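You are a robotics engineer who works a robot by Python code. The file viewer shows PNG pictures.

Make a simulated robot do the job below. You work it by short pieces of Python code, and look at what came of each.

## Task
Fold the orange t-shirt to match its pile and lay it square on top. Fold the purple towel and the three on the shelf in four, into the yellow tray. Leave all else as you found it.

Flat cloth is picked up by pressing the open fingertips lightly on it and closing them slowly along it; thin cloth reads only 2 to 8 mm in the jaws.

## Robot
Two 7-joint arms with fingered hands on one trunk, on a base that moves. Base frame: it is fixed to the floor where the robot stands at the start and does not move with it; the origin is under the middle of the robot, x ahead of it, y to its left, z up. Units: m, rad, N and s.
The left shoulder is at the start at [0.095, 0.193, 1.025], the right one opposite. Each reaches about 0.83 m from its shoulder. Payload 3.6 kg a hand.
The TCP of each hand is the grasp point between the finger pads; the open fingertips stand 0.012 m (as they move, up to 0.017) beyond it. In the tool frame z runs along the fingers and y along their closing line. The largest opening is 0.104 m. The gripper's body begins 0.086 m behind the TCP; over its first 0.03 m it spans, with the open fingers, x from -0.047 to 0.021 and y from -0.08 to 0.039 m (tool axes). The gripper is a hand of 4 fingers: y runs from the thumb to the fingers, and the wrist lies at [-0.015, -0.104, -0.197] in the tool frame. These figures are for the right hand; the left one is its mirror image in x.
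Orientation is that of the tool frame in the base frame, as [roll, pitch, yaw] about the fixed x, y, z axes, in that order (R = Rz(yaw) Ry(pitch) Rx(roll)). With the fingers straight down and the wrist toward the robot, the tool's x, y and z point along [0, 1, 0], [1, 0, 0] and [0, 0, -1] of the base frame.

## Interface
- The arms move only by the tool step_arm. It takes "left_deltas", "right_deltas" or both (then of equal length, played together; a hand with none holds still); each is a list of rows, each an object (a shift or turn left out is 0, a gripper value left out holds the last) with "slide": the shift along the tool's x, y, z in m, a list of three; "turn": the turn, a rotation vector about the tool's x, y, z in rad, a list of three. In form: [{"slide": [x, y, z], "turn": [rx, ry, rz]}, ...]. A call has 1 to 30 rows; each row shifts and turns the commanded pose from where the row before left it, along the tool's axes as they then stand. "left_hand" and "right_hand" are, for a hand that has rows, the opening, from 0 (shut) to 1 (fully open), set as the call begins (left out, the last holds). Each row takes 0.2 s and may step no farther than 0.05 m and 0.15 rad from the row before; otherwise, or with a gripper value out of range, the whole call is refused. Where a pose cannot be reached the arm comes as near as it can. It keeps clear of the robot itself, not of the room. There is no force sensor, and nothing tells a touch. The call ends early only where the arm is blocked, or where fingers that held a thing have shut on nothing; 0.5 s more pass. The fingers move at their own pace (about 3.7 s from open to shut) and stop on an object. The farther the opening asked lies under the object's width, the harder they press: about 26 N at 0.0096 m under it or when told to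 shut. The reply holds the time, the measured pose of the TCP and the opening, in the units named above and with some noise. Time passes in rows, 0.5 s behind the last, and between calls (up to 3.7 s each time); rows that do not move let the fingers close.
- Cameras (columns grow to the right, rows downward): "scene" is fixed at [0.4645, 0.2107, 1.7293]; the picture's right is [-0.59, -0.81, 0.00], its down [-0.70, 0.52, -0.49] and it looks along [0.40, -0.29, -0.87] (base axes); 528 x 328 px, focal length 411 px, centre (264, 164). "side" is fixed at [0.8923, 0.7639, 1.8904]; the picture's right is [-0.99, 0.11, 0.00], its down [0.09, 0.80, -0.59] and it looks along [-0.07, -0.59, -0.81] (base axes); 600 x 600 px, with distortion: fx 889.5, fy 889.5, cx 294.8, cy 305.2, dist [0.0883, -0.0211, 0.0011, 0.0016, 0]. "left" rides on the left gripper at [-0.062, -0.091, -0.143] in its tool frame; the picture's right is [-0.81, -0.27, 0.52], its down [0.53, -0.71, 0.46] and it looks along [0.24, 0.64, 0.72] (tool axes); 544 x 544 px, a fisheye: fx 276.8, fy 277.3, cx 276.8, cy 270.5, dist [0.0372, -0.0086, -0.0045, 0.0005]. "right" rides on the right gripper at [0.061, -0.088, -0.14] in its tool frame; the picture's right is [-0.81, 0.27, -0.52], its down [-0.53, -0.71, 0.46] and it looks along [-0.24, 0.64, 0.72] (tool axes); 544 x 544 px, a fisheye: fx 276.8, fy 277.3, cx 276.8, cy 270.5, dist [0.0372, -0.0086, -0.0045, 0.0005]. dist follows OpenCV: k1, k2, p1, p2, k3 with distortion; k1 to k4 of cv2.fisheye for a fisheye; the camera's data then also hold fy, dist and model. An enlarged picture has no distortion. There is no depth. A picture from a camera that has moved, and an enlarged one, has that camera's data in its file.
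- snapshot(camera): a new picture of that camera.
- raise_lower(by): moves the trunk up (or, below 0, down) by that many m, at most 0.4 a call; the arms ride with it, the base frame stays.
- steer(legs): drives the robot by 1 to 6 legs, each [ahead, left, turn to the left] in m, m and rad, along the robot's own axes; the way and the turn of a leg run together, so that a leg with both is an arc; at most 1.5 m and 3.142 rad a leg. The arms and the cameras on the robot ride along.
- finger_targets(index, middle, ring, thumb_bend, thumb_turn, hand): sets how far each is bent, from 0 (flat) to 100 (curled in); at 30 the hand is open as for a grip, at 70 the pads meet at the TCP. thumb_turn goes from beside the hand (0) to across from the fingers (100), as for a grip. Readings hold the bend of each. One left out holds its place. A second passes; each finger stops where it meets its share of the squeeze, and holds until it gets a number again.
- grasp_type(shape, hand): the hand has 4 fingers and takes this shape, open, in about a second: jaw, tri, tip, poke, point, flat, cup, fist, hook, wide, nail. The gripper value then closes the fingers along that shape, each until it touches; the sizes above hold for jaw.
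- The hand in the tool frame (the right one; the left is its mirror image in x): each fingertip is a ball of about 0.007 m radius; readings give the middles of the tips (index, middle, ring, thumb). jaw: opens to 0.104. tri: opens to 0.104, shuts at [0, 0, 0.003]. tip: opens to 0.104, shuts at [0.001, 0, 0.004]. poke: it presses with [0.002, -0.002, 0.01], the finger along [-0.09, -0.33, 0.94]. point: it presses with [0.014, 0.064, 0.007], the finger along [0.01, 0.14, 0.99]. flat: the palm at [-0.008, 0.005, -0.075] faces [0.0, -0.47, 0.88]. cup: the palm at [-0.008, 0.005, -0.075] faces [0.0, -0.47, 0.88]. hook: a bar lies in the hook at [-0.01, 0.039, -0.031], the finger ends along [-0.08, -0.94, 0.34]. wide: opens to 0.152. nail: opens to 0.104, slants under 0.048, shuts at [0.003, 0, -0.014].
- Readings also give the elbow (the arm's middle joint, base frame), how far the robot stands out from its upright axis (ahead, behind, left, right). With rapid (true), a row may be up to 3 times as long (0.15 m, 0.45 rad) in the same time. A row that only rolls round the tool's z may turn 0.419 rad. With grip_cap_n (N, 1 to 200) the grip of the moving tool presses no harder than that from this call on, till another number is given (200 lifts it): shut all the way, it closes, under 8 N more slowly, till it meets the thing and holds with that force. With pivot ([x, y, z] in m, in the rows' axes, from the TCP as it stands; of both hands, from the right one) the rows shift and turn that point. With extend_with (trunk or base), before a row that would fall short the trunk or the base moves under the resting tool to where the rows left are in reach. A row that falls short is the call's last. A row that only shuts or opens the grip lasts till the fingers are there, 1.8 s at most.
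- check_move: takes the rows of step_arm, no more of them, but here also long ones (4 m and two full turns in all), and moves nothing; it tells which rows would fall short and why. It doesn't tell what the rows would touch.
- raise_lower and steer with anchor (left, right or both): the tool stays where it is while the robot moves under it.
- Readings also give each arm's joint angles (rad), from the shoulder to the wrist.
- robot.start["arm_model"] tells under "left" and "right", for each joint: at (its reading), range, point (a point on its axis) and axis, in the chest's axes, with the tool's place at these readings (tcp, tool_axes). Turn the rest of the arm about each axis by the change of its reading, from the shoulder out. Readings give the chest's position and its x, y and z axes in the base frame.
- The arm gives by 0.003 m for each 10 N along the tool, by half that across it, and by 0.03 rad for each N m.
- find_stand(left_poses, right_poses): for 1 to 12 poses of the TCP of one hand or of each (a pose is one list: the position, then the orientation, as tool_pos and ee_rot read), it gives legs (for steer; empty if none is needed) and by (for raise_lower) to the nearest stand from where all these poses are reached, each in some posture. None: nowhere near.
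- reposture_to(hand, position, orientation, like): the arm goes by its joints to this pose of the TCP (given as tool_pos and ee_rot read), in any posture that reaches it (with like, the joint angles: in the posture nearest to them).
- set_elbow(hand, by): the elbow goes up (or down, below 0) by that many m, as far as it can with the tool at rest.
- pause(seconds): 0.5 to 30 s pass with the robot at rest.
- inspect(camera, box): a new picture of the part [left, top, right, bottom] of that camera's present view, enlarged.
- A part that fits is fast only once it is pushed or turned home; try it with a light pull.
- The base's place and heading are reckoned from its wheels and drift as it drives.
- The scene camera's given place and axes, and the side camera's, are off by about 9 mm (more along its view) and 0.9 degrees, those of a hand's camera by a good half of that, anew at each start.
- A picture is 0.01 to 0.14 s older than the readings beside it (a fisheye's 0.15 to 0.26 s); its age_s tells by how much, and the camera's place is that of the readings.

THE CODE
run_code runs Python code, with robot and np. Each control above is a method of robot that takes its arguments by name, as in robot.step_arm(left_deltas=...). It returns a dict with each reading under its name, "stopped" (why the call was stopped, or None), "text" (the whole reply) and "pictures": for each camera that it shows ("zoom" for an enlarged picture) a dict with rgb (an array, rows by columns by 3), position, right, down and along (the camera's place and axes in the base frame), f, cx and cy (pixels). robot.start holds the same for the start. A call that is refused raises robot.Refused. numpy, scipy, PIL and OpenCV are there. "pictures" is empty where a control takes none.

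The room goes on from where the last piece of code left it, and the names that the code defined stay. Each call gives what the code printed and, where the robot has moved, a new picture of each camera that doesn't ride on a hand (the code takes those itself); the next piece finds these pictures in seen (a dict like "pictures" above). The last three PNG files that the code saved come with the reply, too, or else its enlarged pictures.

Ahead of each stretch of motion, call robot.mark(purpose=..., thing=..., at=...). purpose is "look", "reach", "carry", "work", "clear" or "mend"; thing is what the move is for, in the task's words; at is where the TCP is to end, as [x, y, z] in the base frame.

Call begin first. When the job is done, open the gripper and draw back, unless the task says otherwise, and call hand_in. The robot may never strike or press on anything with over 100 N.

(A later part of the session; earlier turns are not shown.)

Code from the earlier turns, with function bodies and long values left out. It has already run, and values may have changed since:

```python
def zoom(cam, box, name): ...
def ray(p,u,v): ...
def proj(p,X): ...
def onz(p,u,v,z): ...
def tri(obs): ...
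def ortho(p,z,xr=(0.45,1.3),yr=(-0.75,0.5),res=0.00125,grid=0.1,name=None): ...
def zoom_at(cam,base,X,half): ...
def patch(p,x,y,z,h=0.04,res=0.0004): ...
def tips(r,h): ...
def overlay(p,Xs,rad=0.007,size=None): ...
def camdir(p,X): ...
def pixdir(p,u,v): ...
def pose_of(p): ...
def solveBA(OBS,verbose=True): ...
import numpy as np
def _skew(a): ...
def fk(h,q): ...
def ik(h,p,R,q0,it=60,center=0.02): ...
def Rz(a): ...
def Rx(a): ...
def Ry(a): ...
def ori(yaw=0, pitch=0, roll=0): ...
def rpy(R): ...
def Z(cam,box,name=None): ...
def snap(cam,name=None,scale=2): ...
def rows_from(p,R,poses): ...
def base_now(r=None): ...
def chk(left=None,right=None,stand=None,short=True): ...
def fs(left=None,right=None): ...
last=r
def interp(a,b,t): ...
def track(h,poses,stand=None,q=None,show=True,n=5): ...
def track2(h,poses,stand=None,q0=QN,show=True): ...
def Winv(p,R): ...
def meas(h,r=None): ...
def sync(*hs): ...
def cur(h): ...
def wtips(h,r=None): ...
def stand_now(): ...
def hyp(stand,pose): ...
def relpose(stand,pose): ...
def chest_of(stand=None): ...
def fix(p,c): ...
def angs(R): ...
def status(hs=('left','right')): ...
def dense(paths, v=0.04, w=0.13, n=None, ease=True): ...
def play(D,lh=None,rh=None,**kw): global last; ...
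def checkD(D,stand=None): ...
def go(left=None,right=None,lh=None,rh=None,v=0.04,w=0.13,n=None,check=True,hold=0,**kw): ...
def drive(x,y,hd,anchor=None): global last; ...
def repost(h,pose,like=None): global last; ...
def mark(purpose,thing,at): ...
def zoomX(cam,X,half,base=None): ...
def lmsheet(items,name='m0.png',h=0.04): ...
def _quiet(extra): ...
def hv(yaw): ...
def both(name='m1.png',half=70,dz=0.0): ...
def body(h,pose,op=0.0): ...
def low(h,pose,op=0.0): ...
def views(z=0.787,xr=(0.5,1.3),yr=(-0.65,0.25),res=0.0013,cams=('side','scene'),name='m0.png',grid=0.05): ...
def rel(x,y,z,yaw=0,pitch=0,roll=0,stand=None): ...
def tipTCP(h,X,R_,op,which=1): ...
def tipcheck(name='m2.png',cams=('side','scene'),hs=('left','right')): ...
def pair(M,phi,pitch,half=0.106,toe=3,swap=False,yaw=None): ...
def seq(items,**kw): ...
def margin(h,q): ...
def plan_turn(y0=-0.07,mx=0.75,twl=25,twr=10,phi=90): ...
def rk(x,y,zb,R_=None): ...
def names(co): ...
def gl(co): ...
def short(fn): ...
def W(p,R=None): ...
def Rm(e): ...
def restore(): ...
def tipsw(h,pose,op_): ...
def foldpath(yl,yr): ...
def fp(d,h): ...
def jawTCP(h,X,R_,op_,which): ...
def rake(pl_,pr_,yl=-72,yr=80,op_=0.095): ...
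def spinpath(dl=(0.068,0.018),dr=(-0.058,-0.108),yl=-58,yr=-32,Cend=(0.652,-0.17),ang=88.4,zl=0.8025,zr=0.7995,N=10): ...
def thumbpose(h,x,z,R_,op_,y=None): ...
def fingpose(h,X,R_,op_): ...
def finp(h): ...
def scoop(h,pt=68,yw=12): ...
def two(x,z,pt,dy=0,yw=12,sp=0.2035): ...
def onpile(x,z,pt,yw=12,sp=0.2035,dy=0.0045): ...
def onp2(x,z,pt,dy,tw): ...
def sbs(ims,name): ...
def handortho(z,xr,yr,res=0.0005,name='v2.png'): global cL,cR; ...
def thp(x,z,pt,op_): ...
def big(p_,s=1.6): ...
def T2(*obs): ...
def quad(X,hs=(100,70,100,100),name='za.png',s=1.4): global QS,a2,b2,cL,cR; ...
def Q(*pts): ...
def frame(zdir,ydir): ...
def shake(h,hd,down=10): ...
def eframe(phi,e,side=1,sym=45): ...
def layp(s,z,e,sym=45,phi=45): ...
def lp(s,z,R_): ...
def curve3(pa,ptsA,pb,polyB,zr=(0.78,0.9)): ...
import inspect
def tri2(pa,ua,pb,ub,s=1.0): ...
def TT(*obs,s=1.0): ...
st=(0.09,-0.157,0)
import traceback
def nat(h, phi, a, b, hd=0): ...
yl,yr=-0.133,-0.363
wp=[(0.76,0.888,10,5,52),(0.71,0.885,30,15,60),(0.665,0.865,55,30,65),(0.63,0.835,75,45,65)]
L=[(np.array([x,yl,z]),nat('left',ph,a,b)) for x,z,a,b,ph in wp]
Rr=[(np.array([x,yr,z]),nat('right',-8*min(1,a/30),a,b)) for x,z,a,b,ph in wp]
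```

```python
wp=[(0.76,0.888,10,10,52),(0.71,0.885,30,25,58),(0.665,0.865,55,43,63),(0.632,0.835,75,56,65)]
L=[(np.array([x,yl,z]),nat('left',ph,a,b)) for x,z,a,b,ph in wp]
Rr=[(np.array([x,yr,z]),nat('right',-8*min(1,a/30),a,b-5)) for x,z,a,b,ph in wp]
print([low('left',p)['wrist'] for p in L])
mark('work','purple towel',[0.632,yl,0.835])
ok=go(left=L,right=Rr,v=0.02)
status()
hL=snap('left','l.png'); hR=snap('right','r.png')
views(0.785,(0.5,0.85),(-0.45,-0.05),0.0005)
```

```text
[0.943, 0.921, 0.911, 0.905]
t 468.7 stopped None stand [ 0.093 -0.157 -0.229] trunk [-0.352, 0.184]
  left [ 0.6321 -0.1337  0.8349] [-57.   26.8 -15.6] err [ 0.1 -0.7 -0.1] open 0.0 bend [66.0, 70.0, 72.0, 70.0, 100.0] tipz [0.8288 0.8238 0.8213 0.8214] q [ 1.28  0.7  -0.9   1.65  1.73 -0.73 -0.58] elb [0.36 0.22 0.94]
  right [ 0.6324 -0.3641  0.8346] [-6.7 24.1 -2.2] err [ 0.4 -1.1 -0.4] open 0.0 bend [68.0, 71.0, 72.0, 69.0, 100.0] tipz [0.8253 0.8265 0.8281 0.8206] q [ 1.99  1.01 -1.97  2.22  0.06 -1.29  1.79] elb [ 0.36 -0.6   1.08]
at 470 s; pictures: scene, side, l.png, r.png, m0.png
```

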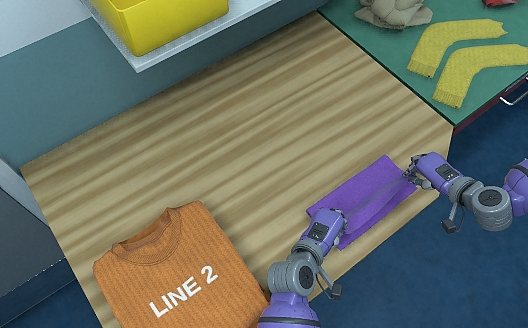

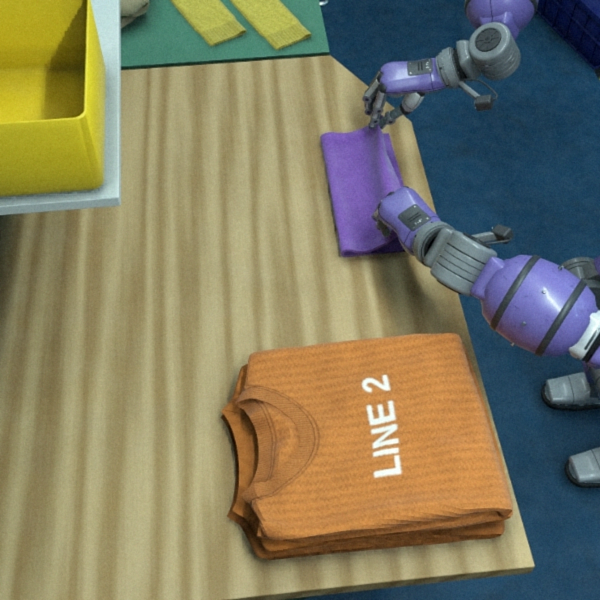

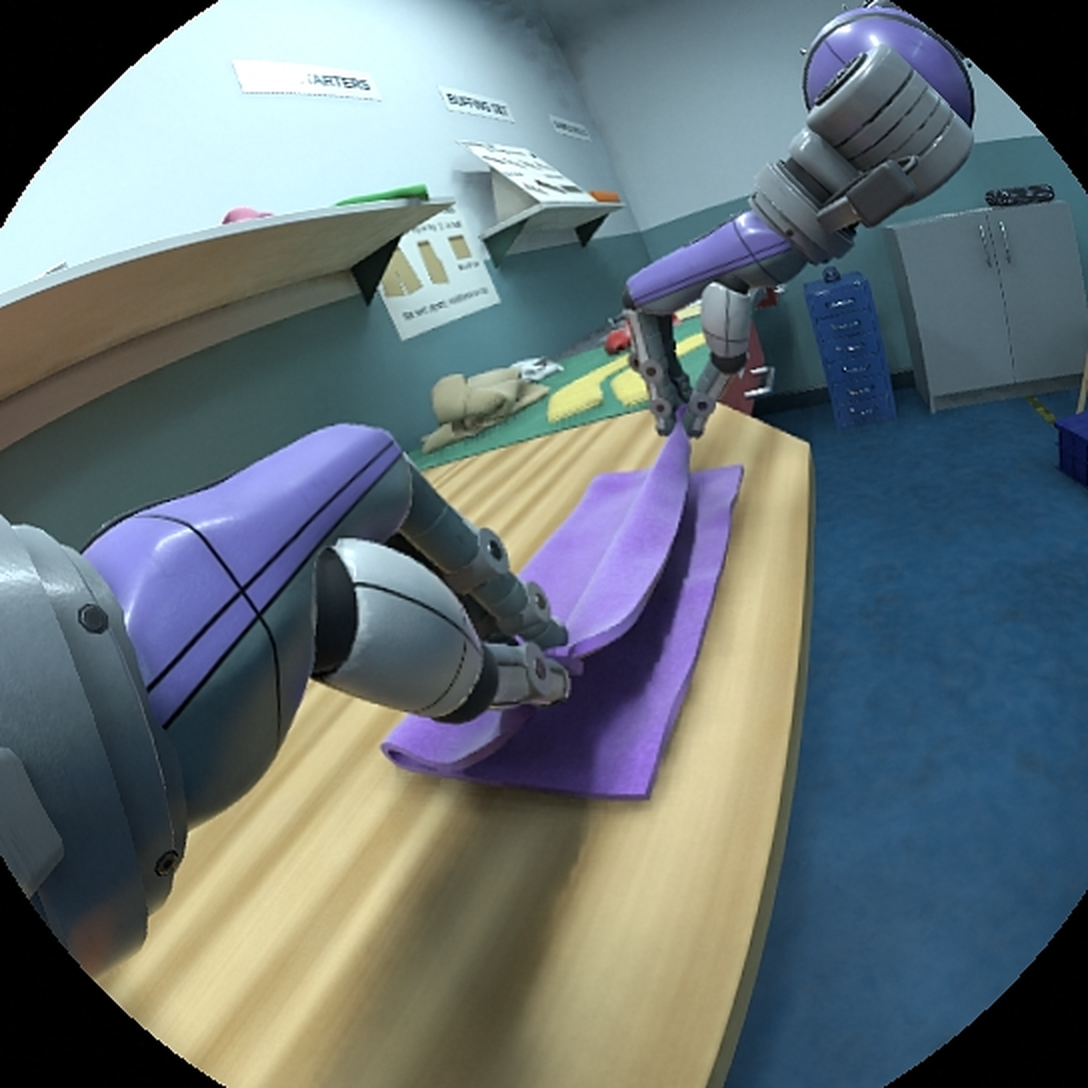

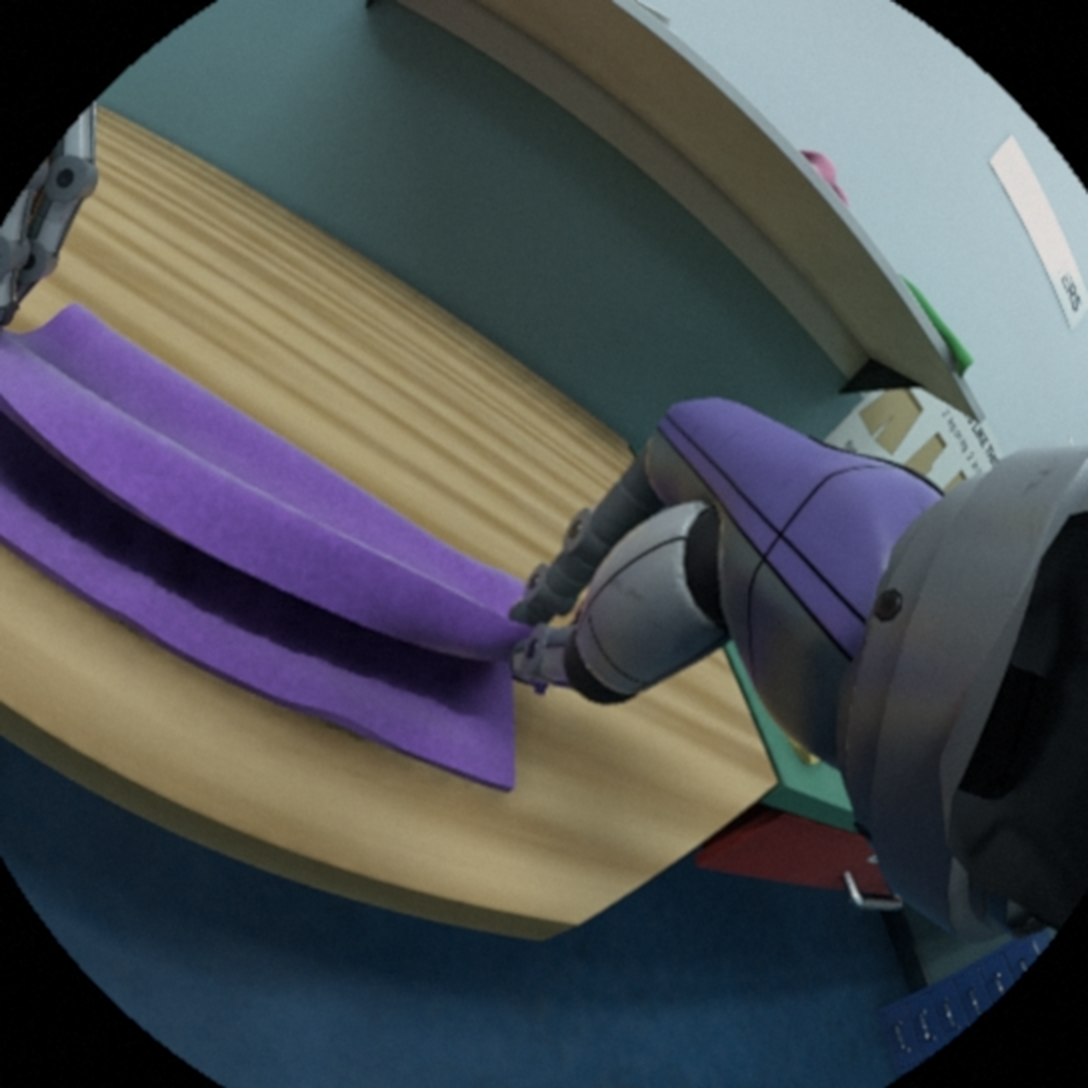

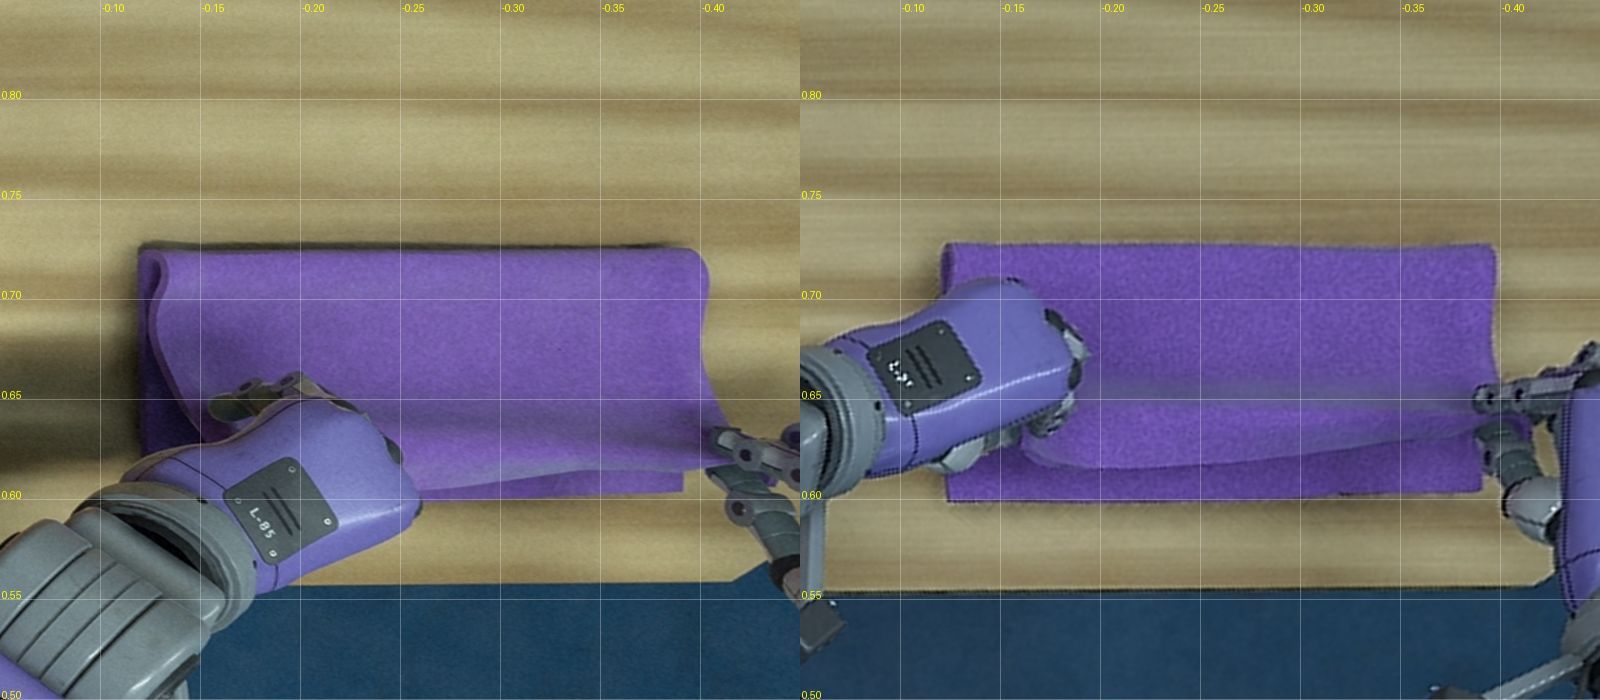

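```python
quad(np.array([0.63,-0.25,0.81]),(110,60,90,110))
```

```text
at 471 s; pictures: za.png
```

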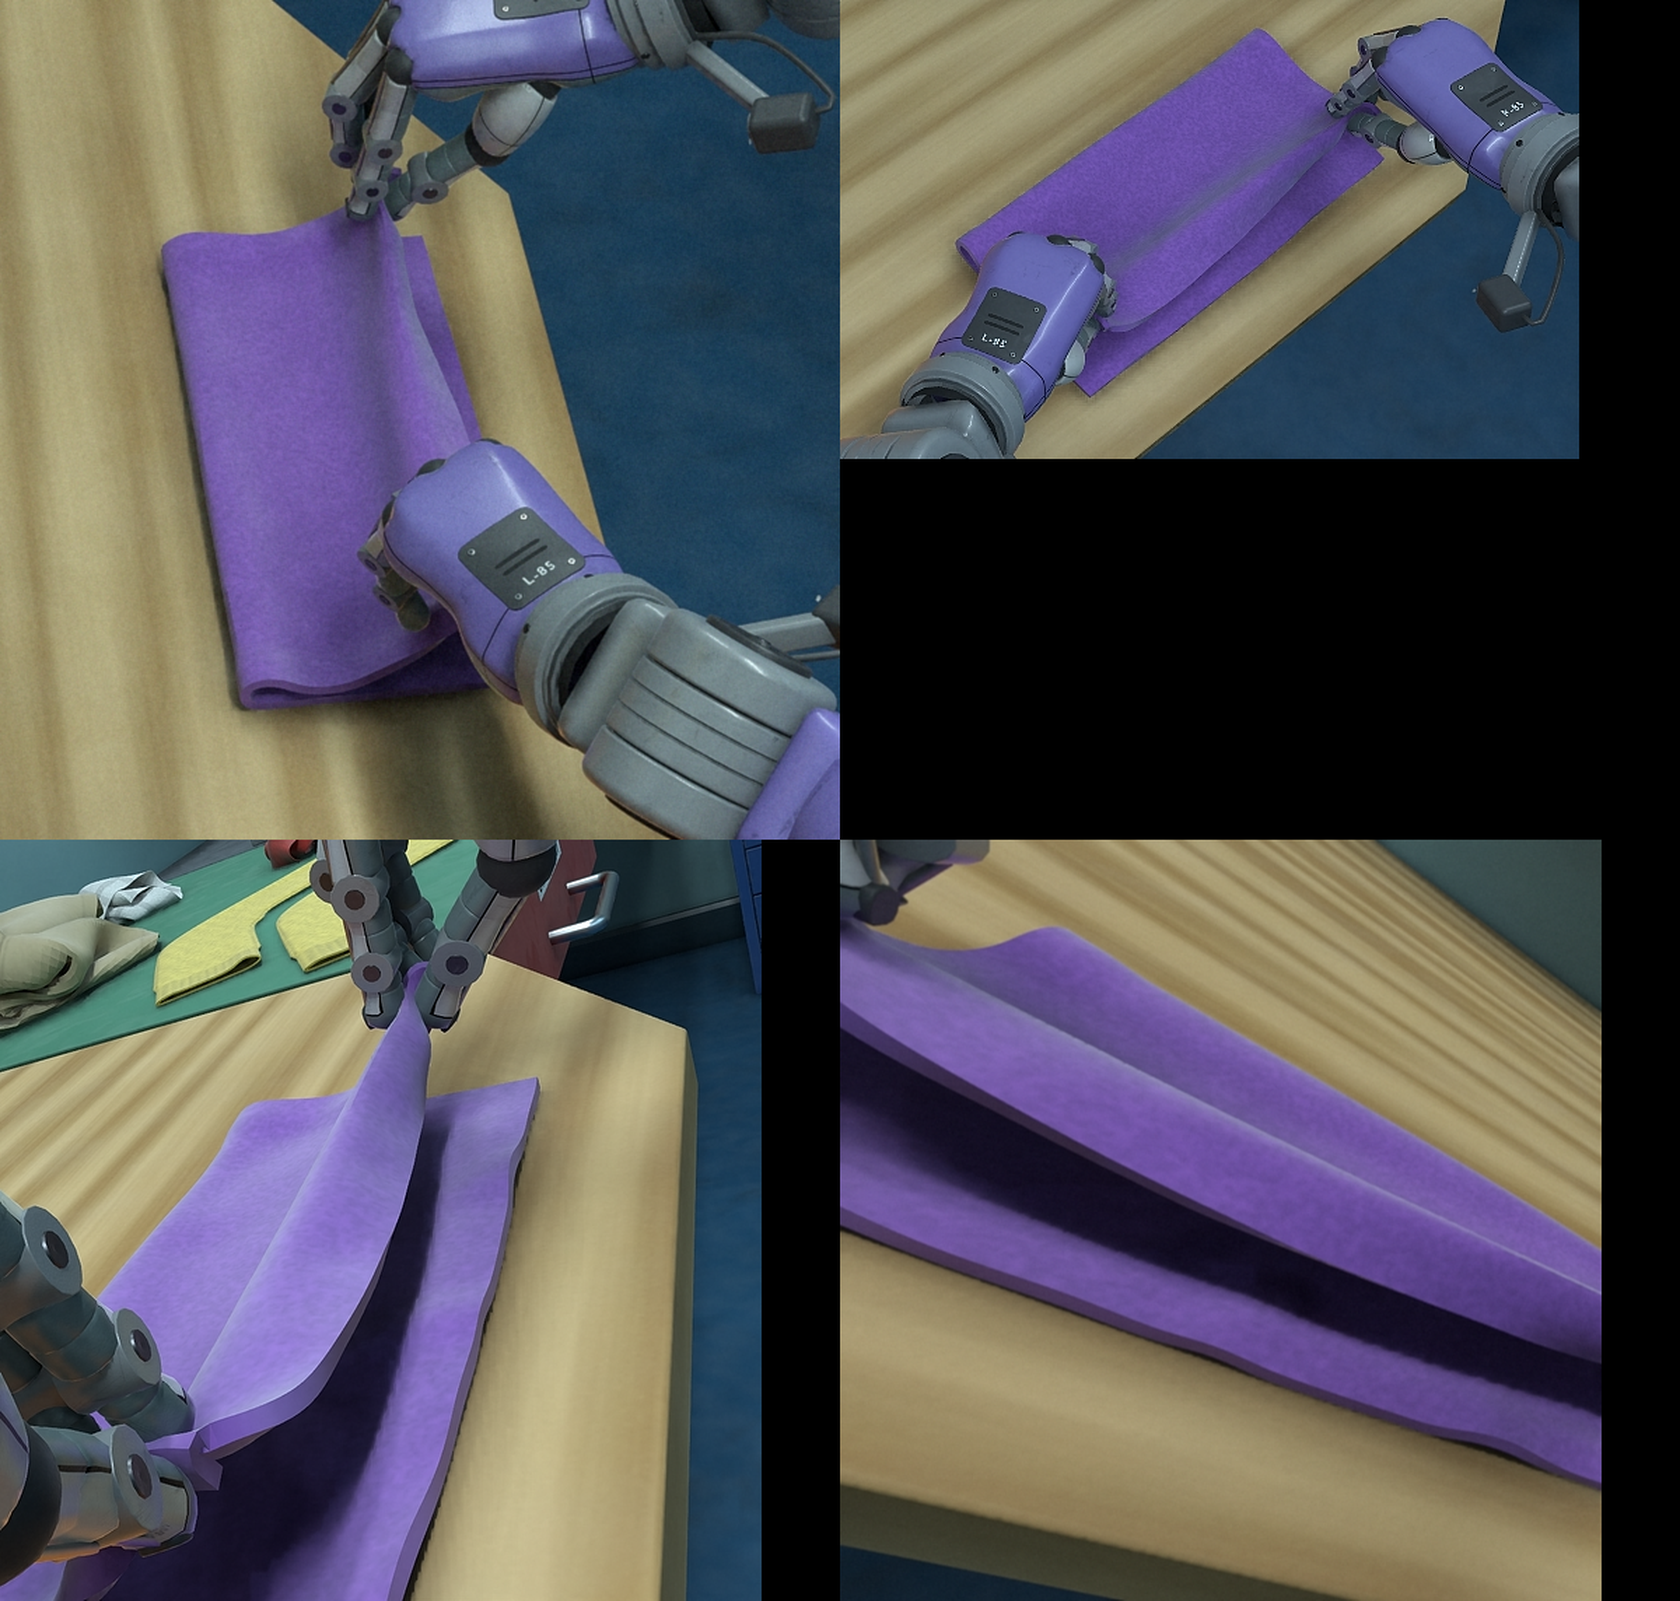

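```python
mark('work','purple towel',[0.615,yl,0.807])
ok=go(left=[(np.array([0.615,yl,0.807]),ori(-65,32,0))],right=[(np.array([0.617,yr,0.807]),ori(-8,32,0))],v=0.012)
status()
def hv(yaw): return np.array([np.cos(np.radians(yaw)),np.sin(np.radians(yaw)),0])
U=np.array([0,0,1.])
pl=np.array([0.615,yl,0.807]);pr=np.array([0.617,yr,0.807])
mark('clear','purple towel',list(pl-0.03*hv(-50)+0.04*U))
ok=go(left=[(pl-0.004*hv(-45)+0.007*U,ori(-65,30,0))],right=[(pr-0.004*hv(0)+0.007*U,ori(-8,30,0))],lh=0.33,rh=0.33,n=5)
status()
quad(np.array([0.63,-0.25,0.80]),(110,60,120,120))
```

```text
t 472.1 stopped None stand [ 0.093 -0.157 -0.229] trunk [-0.352, 0.184]
  left [ 0.6149 -0.1332  0.807 ] [-64.9  32.   -0. ] err [-0.1 -0.2  0. ] open 0.0 bend [65.0, 70.0, 72.0, 70.0, 100.0] tipz [0.7988 0.7985 0.8    0.7929] q [ 1.14  0.76 -0.89  1.78  1.61 -0.53 -0.76] elb [0.32 0.23 0.93]
  right [ 0.6175 -0.3634  0.8065] [-8.  31.9 -0.2] err [ 0.5 -0.4 -0.5] open 0.0 bend [68.0, 71.0, 72.0, 69.0, 100.0] tipz [0.7984 0.7984 0.7991 0.7915] q [ 1.86  0.99 -2.05  2.21 -0.26 -1.38  1.97] elb [ 0.35 -0.6   1.06]
t 473.4 stopped None stand [ 0.093 -0.157 -0.229] trunk [-0.352, 0.184]
  left [ 0.6117 -0.1305  0.8139] [-64.8  30.   -0.1] err [-0.5 -0.3 -0.1] open 0.0346 bend [56.0, 56.0, 57.0, 57.0, 100.0] tipz [0.8161 0.8151 0.8192 0.7907] q [ 1.18  0.78 -0.93  1.82  1.55 -0.54 -0.66] elb [0.33 0.24 0.94]
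  right [ 0.6139 -0.3642  0.8132] [-8.1 30.4  0.1] err [ 0.9 -1.2 -0.8] open 0.0342 bend [57.0, 57.0, 57.0, 57.0, 100.0] tipz [0.8146 0.8157 0.8183 0.7919] q [ 1.88  1.01 -2.04  2.24 -0.21 -1.37  1.94] elb [ 0.35 -0.6   1.06]
at 473 s; pictures: scene, side, za.png
```

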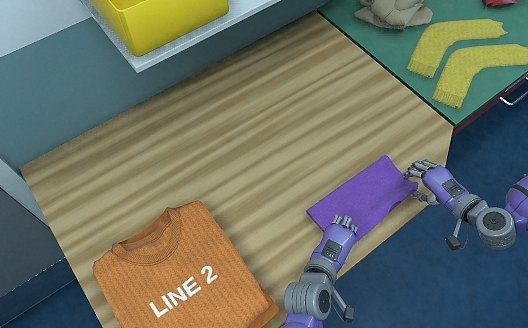

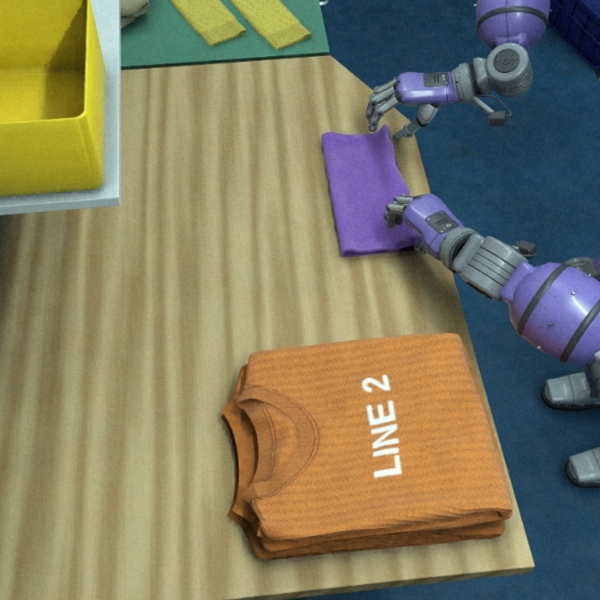

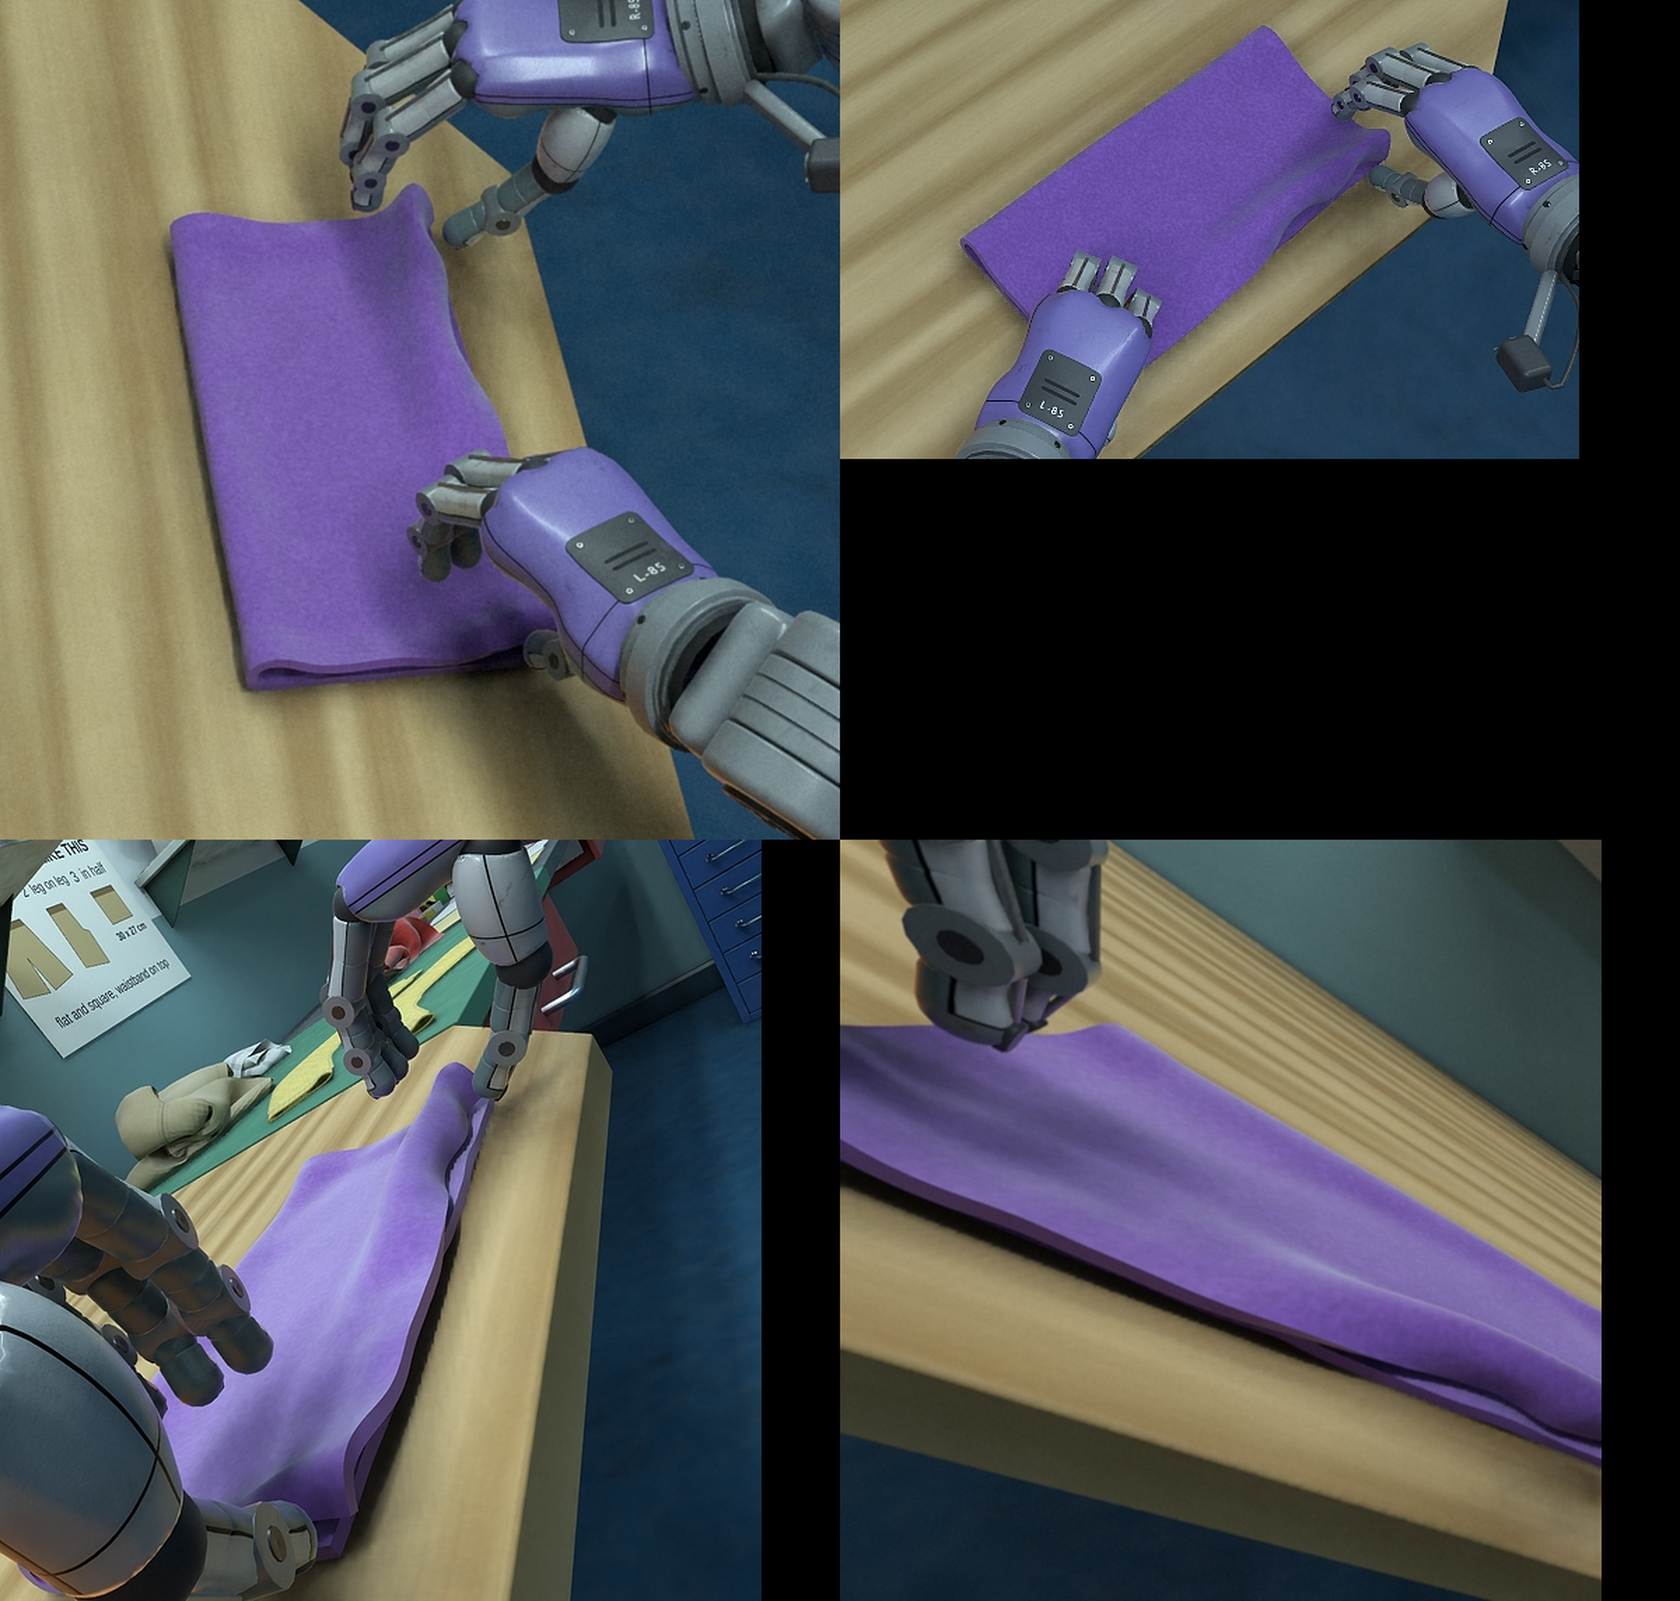

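```python
quad(np.array([0.615,-0.37,0.795]),(40,28,35,60))
```

```text
at 473 s; pictures: za.png
```

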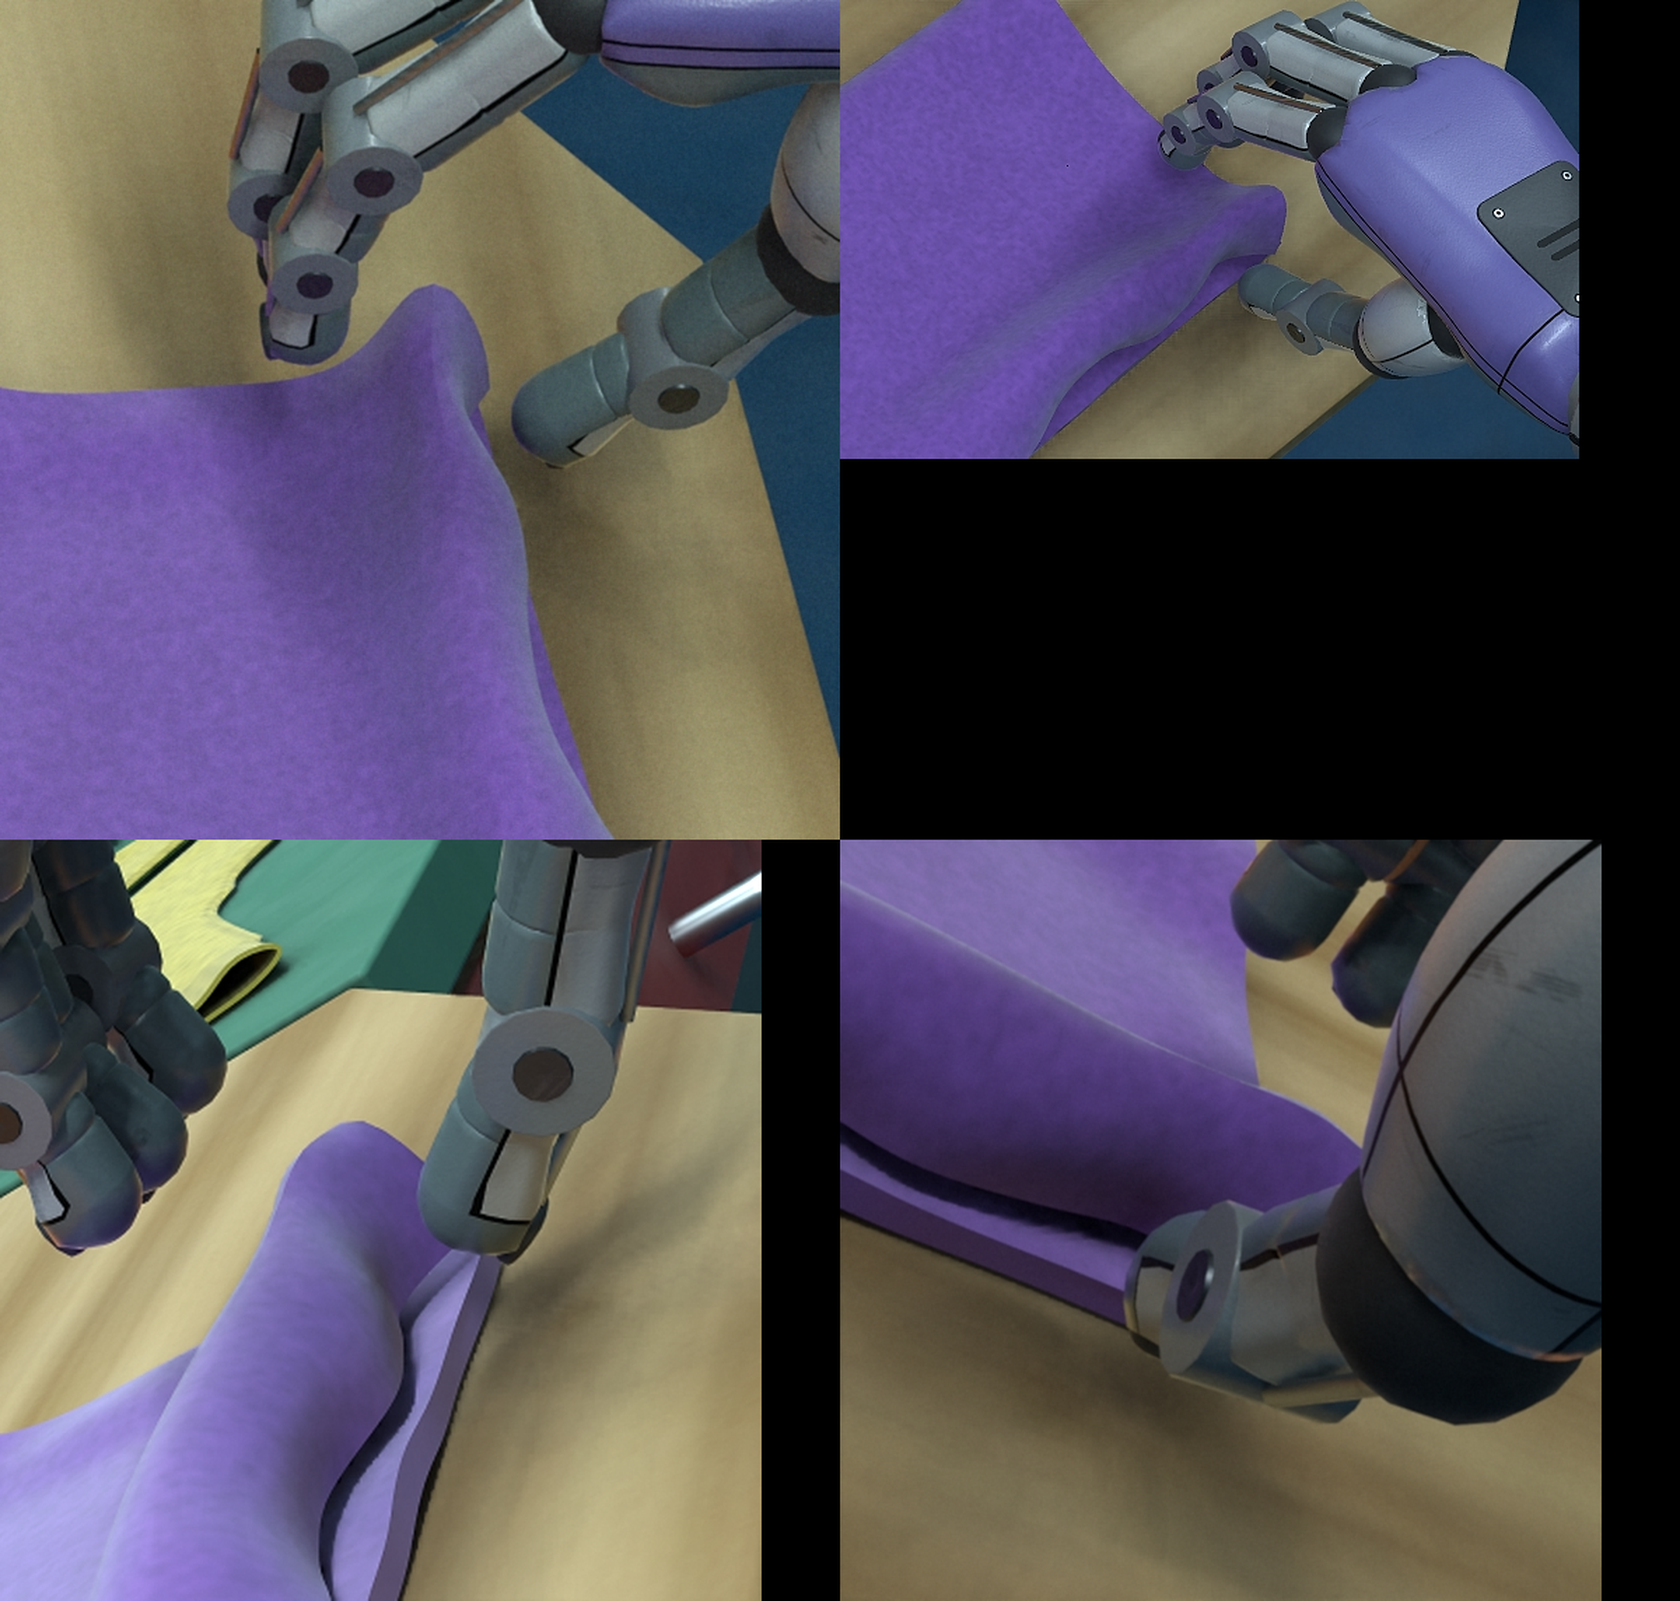

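```python
print(last['text'][:2500])
def recam(h,pose):
    p=snap(h); P0,R0=meas(h)
    q=dict(p); P1,R1=pose; D=R1@R0.T
    q['position']=P1+D@(np.array(p['position'])-P0)
    for k in ('right','down','along'): q[k]=D@np.array(p[k])
    return q
oL=recam('left',(np.array([0.6995,-0.1408,1.0756]),ori(-0.1,5.2,-45.1)))
oR=recam('right',(np.array([0.7011,-0.3547,1.0745]),ori(0.3,5.4,8)))
print(oL['position'],oR['position'])
def onx(p,u,v,x):
    o,d=ray(p,u,v); return np.round(o+d*(x-o[0])/d[0],3)
for uv in [(152,74),(441,71),(150,208),(424,205)]: print(onx(oL,uv[0]/2,uv[1]/2,1.03))
print('bottom right',TT((oL,(420,205)),(oR,(452,81)),s=2))
print('back right bottom',onz(oR,528/2,88/2,1.168),'top',onz(oR,567/2,12/2,1.275))
z1=zoomX('side',np.array([1.10,-0.05,1.23]),150); z2=zoomX('scene',np.array([1.08,-0.02,1.23]),110)
sbs([big(z1,1.4),big(z2,1.6)],'zb.png')
```

```text
time_s: 473.4
left_tool_pos: [0.6097, -0.1335, 0.8139]
left_ee_rot: [2.618, 0.001, 0.439]
left_opening: 0.0346
left_shape: jaw
left_bend: [56.0, 56.0, 57.0, 57.0, 100.0]
left_fingertips: [[-0.0057, 0.0251, 0.0039], [0.011, 0.0243, 0.0045], [0.0289, 0.0248, 0.0001], [0.0006, -0.0259, 0.0037]]
left_joint angles: [1.183, 0.785, -0.932, 1.817, 1.553, -0.538, -0.658]
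left_elbow: [0.328, 0.237, 0.938]
right_tool_pos: [0.6119, -0.3672, 0.8132]
right_ee_rot: [2.611, -0.002, 1.43]
right_opening: 0.0342
right_shape: jaw
right_bend: [57.0, 57.0, 57.0, 57.0, 100.0]
right_fingertips: [[0.0059, 0.024, 0.0044], [-0.011, 0.0244, 0.0033], [-0.026, 0.025, 0.0006], [0.0002, -0.0242, 0.0024]]
right_joint angles: [1.88, 1.014, -2.039, 2.241, -0.213, -1.368, 1.944]
right_elbow: [0.348, -0.603, 1.062]
left joints allow a turn about the tool's z of: [2.967, 0.0]
right joints allow a turn about the tool's z of: [1.396, -1.396]
trunk travel left (down, up): [-0.352, 0.184]
robot x, y, heading: [0.0909, -0.1601, -0.004]
stands out: [0.57, 0.27, 0.47, 0.51]
chest position: [0.1545, -0.1586, 1.1297]
chest axes: [[0.8525, -0.0037, -0.5227], [0.0043, 1.0, 0.0], [0.5227, -0.0023, 0.8525]]
[ 0.59558765 -0.08714727  1.21967278] [ 0.58756959 -0.31488333  1.22494384]
[1.03  0.072 1.273]
[ 1.03  -0.133  1.271]
[1.03  0.071 1.173]
[ 1.03  -0.134  1.17 ]
bottom right (array([ 1.0318, -0.131 ,  1.1716]), array([2., 2.]))
back right bottom [ 1.33784204 -0.10296336  1.168     ] top [ 1.26300147 -0.12374072  1.275     ]
Traceback (most recent call last):
  File "code195", line 17, in <module>
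    sbs([big(z1,1.4),big(z2,1.6)],'zb.png')
                     ~~~^^^^^^^^
  File "code157", line 3, in big
    def big(p_,s=1.6): return Image.fromarray(p_['rgb']).resize((int(p_['rgb'].shape[1]*s),int(p_['rgb'].shape[0]*s)),Image.LANCZOS)
                                              ~~^^^^^^^
TypeError: 'NoneType' object is not subscriptable
at 473 s; pictures: 1500_zoom.png
```

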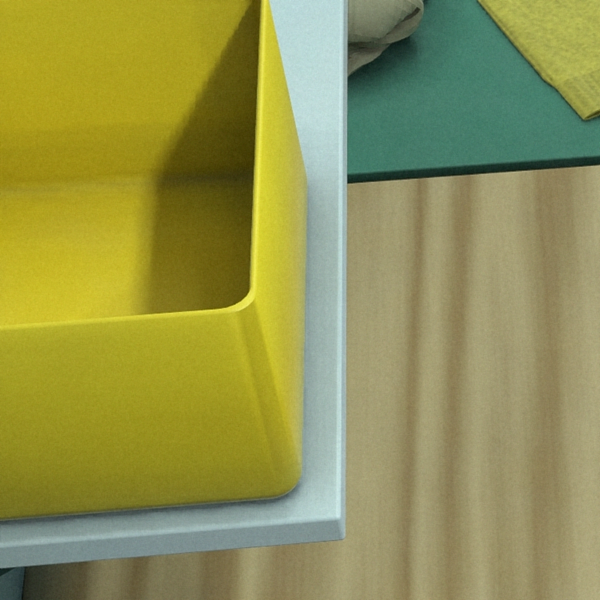

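```python
xm=0.658
def fold2(xm,y0,y1,zt=0.815,sg=-1):
    yw=90*sg; yf=(y0+y1)/2; r=abs(y1-y0)/2
    pts=[(0.07,0.793,2.5),(0.17,0.84,12),(0.5,0.882,8),(1.0,0.897,-5),(1.48,0.875,-20),(1.77,0.837,-29),(1.90,zt,-29)]
    return [(np.array([xm,y0+sg*a*r,z]),ori(yw,p,0)) for a,z,p in pts]
F2=fold2(xm,-0.123,-0.391)
pre=[(np.array([0.62,-0.115,0.84]),ori(-75,18,0)),(np.array([xm,-0.128,0.82]),ori(-90,4,0))]
Raway=[(np.array([0.58,-0.42,0.88]),ori(-5,20,0)),(np.array([0.60,-0.60,0.98]),ori(0,10,0))]
for st in [(0.093,-0.157,0),(0.17,-0.22,0),(0.2,-0.26,0),(0.22,-0.3,0),(0.2,-0.22,-15)]:
    print(st); track2('left',pre+F2,st,np.array([1.18,0.78,-0.93,1.82,1.55,-0.54,-0.66]))
```

```text
(0.093, -0.157, 0)
left [ 0.62 -0.12  0.84] err 0.000 [ 1.33  0.69 -0.85  1.71  1.57 -0.97 -0.68] elbow [0.37 0.22 0.95] wrist [0.59 0.04 1.  ]
left [ 0.66 -0.13  0.82] err 0.000 [ 1.57  0.44 -0.97  1.3   1.56 -1.29 -0.95] elbow [0.43 0.15 0.98] wrist [ 0.67 -0.01  1.01]
left [ 0.66 -0.13  0.79] err 0.000 [ 1.54  0.41 -0.99  1.26  1.52 -1.26 -0.97] elbow [0.43 0.14 0.97] wrist [ 0.67 -0.02  0.99]
left [ 0.66 -0.15  0.84] err 0.000 [ 1.53  0.42 -0.88  1.3   1.63 -1.27 -0.99] elbow [0.43 0.15 0.97] wrist [ 0.67 -0.    1.01]
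left [ 0.66 -0.19  0.88] err 0.000 [ 1.65  0.33 -0.95  1.31  1.57 -1.3  -0.81] elbow [0.45 0.12 1.  ] wrist [ 0.67 -0.06  1.06]
left [ 0.66 -0.26  0.9 ] err 0.000 [ 1.85  0.08 -1.12  1.11  1.46 -1.36 -0.66] elbow [0.48 0.04 1.05] wrist [ 0.67 -0.17  1.1 ]
left [ 0.66 -0.32  0.88] err 0.000 [ 1.99 -0.37 -1.26  0.46  1.41 -1.41 -0.78] elbow [ 0.45 -0.1   1.09] wrist [ 0.67 -0.29  1.1 ]
left [ 0.66 -0.36  0.84] err 0.066 [ 1.97 -0.37 -1.51  0.56  1.47 -1.34 -0.61] elbow [ 0.45 -0.1   1.08] wrist [ 0.65 -0.32  1.06]
left [ 0.66 -0.38  0.82] err 0.084 [ 1.93 -0.37 -1.52  0.57  1.43 -1.29 -0.58] elbow [ 0.45 -0.1   1.07] wrist [ 0.64 -0.32  1.04]
(0.17, -0.22, 0)
left [ 0.62 -0.12  0.84] err 0.000 [ 1.13  1.   -0.76  2.01  1.68 -0.88 -0.71] elbow [0.37 0.23 0.98] wrist [0.59 0.04 1.  ]
left [ 0.66 -0.13  0.82] err 0.000 [ 1.4   0.74 -0.91  1.72  1.6  -1.26 -0.85] elbow [0.45 0.17 0.97] wrist [ 0.67 -0.01  1.01]
left [ 0.66 -0.13  0.79] err 0.000 [ 1.39  0.72 -0.96  1.69  1.56 -1.22 -0.86] elbow [0.45 0.16 0.96] wrist [ 0.67 -0.02  0.99]
left [ 0.66 -0.15  0.84] err 0.000 [ 1.37  0.74 -0.86  1.72  1.71 -1.21 -0.9 ] elbow [0.44 0.17 0.97] wrist [ 0.67 -0.    1.01]
left [ 0.66 -0.19  0.88] err 0.000 [ 1.53  0.64 -0.93  1.76  1.62 -1.26 -0.67] elbow [0.48 0.14 0.99] wrist [ 0.67 -0.06  1.06]
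left [ 0.66 -0.26  0.9 ] err 0.000 [ 1.76  0.4  -1.14  1.67  1.48 -1.36 -0.41] elbow [0.53 0.07 1.03] wrist [ 0.67 -0.17  1.1 ]
left [ 0.66 -0.32  0.88] err 0.000 [ 1.9   0.08 -1.35  1.39  1.41 -1.45 -0.31] elbow [ 0.56 -0.03  1.06] wrist [ 0.67 -0.29  1.1 ]
left [ 0.66 -0.36  0.84] err 0.000 [ 1.9  -0.16 -1.43  1.08  1.34 -1.48 -0.35] elbow [ 0.55 -0.1   1.06] wrist [ 0.67 -0.36  1.06]
left [ 0.66 -0.38  0.82] err 0.000 [ 1.84 -0.23 -1.42  0.97  1.28 -1.46 -0.39] elbow [ 0.54 -0.13  1.04] wrist [ 0.67 -0.38  1.04]
(0.2, -0.26, 0)
left [ 0.62 -0.12  0.84] err 0.000 [ 0.97  1.16 -0.65  2.09  1.81 -0.84 -0.84] elbow [0.36 0.21 1.  ] wrist [0.59 0.04 1.  ]
left [ 0.66 -0.13  0.82] err 0.000 [ 1.29  0.87 -0.82  1.84  1.64 -1.27 -0.88] elbow [0.44 0.16 0.97] wrist [ 0.67 -0.01  1.01]
left [ 0.66 -0.13  0.79] err 0.000 [ 1.29  0.86 -0.89  1.81  1.6  -1.22 -0.9 ] elbow [0.44 0.16 0.97] wrist [ 0.67 -0.02  0.99]
left [ 0.66 -0.15  0.84] err 0.000 [ 1.28  0.88 -0.79  1.83  1.77 -1.2  -0.94] elbow [0.44 0.16 0.97] wrist [ 0.67 -0.    1.01]
left [ 0.66 -0.19  0.88] err 0.000 [ 1.45  0.79 -0.87  1.9   1.67 -1.26 -0.68] elbow [0.48 0.14 0.99] wrist [ 0.67 -0.06  1.06]
left [ 0.66 -0.26  0.9 ] err 0.000 [ 1.72  0.55 -1.11  1.86  1.5  -1.36 -0.38] elbow [0.54 0.08 1.02] wrist [ 0.67 -0.17  1.1 ]
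left [ 0.66 -0.32  0.88] err 0.000 [ 1.88  0.24 -1.35  1.64  1.41 -1.45 -0.22] elbow [ 0.58 -0.02  1.05] wrist [ 0.67 -0.29  1.1 ]
left [ 0.66 -0.36  0.84] err 0.000 [ 1.9   0.02 -1.47  1.4   1.36 -1.49 -0.21] elbow [ 0.59 -0.09  1.05] wrist [ 0.67 -0.36  1.06]
left [ 0.66 -0.38  0.82] err 0.000 [ 1.85 -0.04 -1.48  1.32  1.31 -1.46 -0.23] elbow [ 0.58 -0.11  1.04] wrist [ 0.67 -0.38  1.04]
(0.22, -0.3, 0)
left [ 0.62 -0.12  0.84] err 0.000 [ 0.78  1.31 -0.5   2.1   2.   -0.81 -1.03] elbow [0.35 0.19 1.03] wrist [0.59 0.04 1.  ]
left [ 0.66 -0.13  0.82] err 0.000 [ 1.17  0.98 -0.7   1.89  1.7  -1.29 -0.96] elbow [0.43 0.14 0.98] wrist [ 0.67 -0.01  1.01]
left [ 0.66 -0.13  0.79] err 0.000 [ 1.18  0.97 -0.79  1.86  1.66 -1.23 -0.97] elbow [0.43 0.14 0.98] wrist [ 0.67 -0.02  0.99]
left [ 0.66 -0.15  0.84] err 0.000 [ 1.17  1.   -0.69  1.88  1.84 -1.21 -1.02] elbow [0.43 0.15 0.98] wrist [ 0.67 -0.    1.01]
left [ 0.66 -0.19  0.88] err 0.000 [ 1.36  0.91 -0.78  1.98  1.73 -1.27 -0.74] elbow [0.46 0.13 0.99] wrist [ 0.67 -0.06  1.06]
left [ 0.66 -0.26  0.9 ] err 0.000 [ 1.66  0.68 -1.06  1.98  1.53 -1.38 -0.39] elbow [0.54 0.07 1.02] wrist [ 0.67 -0.17  1.1 ]
left [ 0.66 -0.32  0.88] err 0.000 [ 1.86  0.38 -1.34  1.81  1.42 -1.47 -0.18] elbow [ 0.59 -0.02  1.05] wrist [ 0.67 -0.29  1.1 ]
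left [ 0.66 -0.36  0.84] err 0.000 [ 1.89  0.17 -1.49  1.62  1.37 -1.49 -0.14] elbow [ 0.61 -0.08  1.05] wrist [ 0.67 -0.36  1.06]
left [ 0.66 -0.38  0.82] err 0.000 [ 1.85  0.11 -1.51  1.55  1.32 -1.46 -0.15] elbow [ 0.6  -0.1   1.04] wrist [ 0.67 -0.38  1.04]
(0.2, -0.22, -15)
left [ 0.62 -0.12  0.84] err 0.000 [ 0.95  1.63 -0.91  2.27  2.17 -0.34 -1.07] elbow [0.43 0.24 1.12] wrist [0.59 0.04 1.  ]
left [ 0.66 -0.13  0.82] err 0.000 [ 1.08  1.24 -0.73  2.04  1.72 -0.99 -0.79] elbow [0.48 0.2  1.03] wrist [ 0.67 -0.01  1.01]
left [ 0.66 -0.13  0.79] err 0.000 [ 1.03  1.18 -0.73  2.01  1.63 -1.   -0.78] elbow [0.48 0.2  1.01] wrist [ 0.67 -0.02  0.99]
left [ 0.66 -0.15  0.84] err 0.000 [ 0.95  1.21 -0.57  2.04  1.83 -0.96 -0.87] elbow [0.47 0.21 1.01] wrist [ 0.67 -0.    1.01]
left [ 0.66 -0.19  0.88] err 0.000 [ 1.19  1.07 -0.64  2.1   1.65 -1.13 -0.55] elbow [0.51 0.17 1.  ] wrist [ 0.67 -0.06  1.06]
left [ 0.66 -0.26  0.9 ] err 0.000 [ 1.58  0.79 -0.96  2.04  1.44 -1.36 -0.21] elbow [0.59 0.09 1.01] wrist [ 0.67 -0.17  1.1 ]
left [ 0.66 -0.32  0.88] err 0.000 [ 1.83  0.48 -1.28  1.8   1.36 -1.48 -0.05] elbow [ 0.63 -0.01  1.04] wrist [ 0.67 -0.29  1.1 ]
left [ 0.66 -0.36  0.84] err 0.000 [ 1.87  0.27 -1.43  1.56  1.34 -1.5  -0.04] elbow [ 0.63 -0.08  1.05] wrist [ 0.67 -0.36  1.06]
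left [ 0.66 -0.38  0.82] err 0.000 [ 1.84  0.21 -1.45  1.48  1.3  -1.46 -0.06] elbow [ 0.63 -0.1   1.04] wrist [ 0.67 -0.38  1.04]
at 473 s; pictures: none, as the robot has not moved
```

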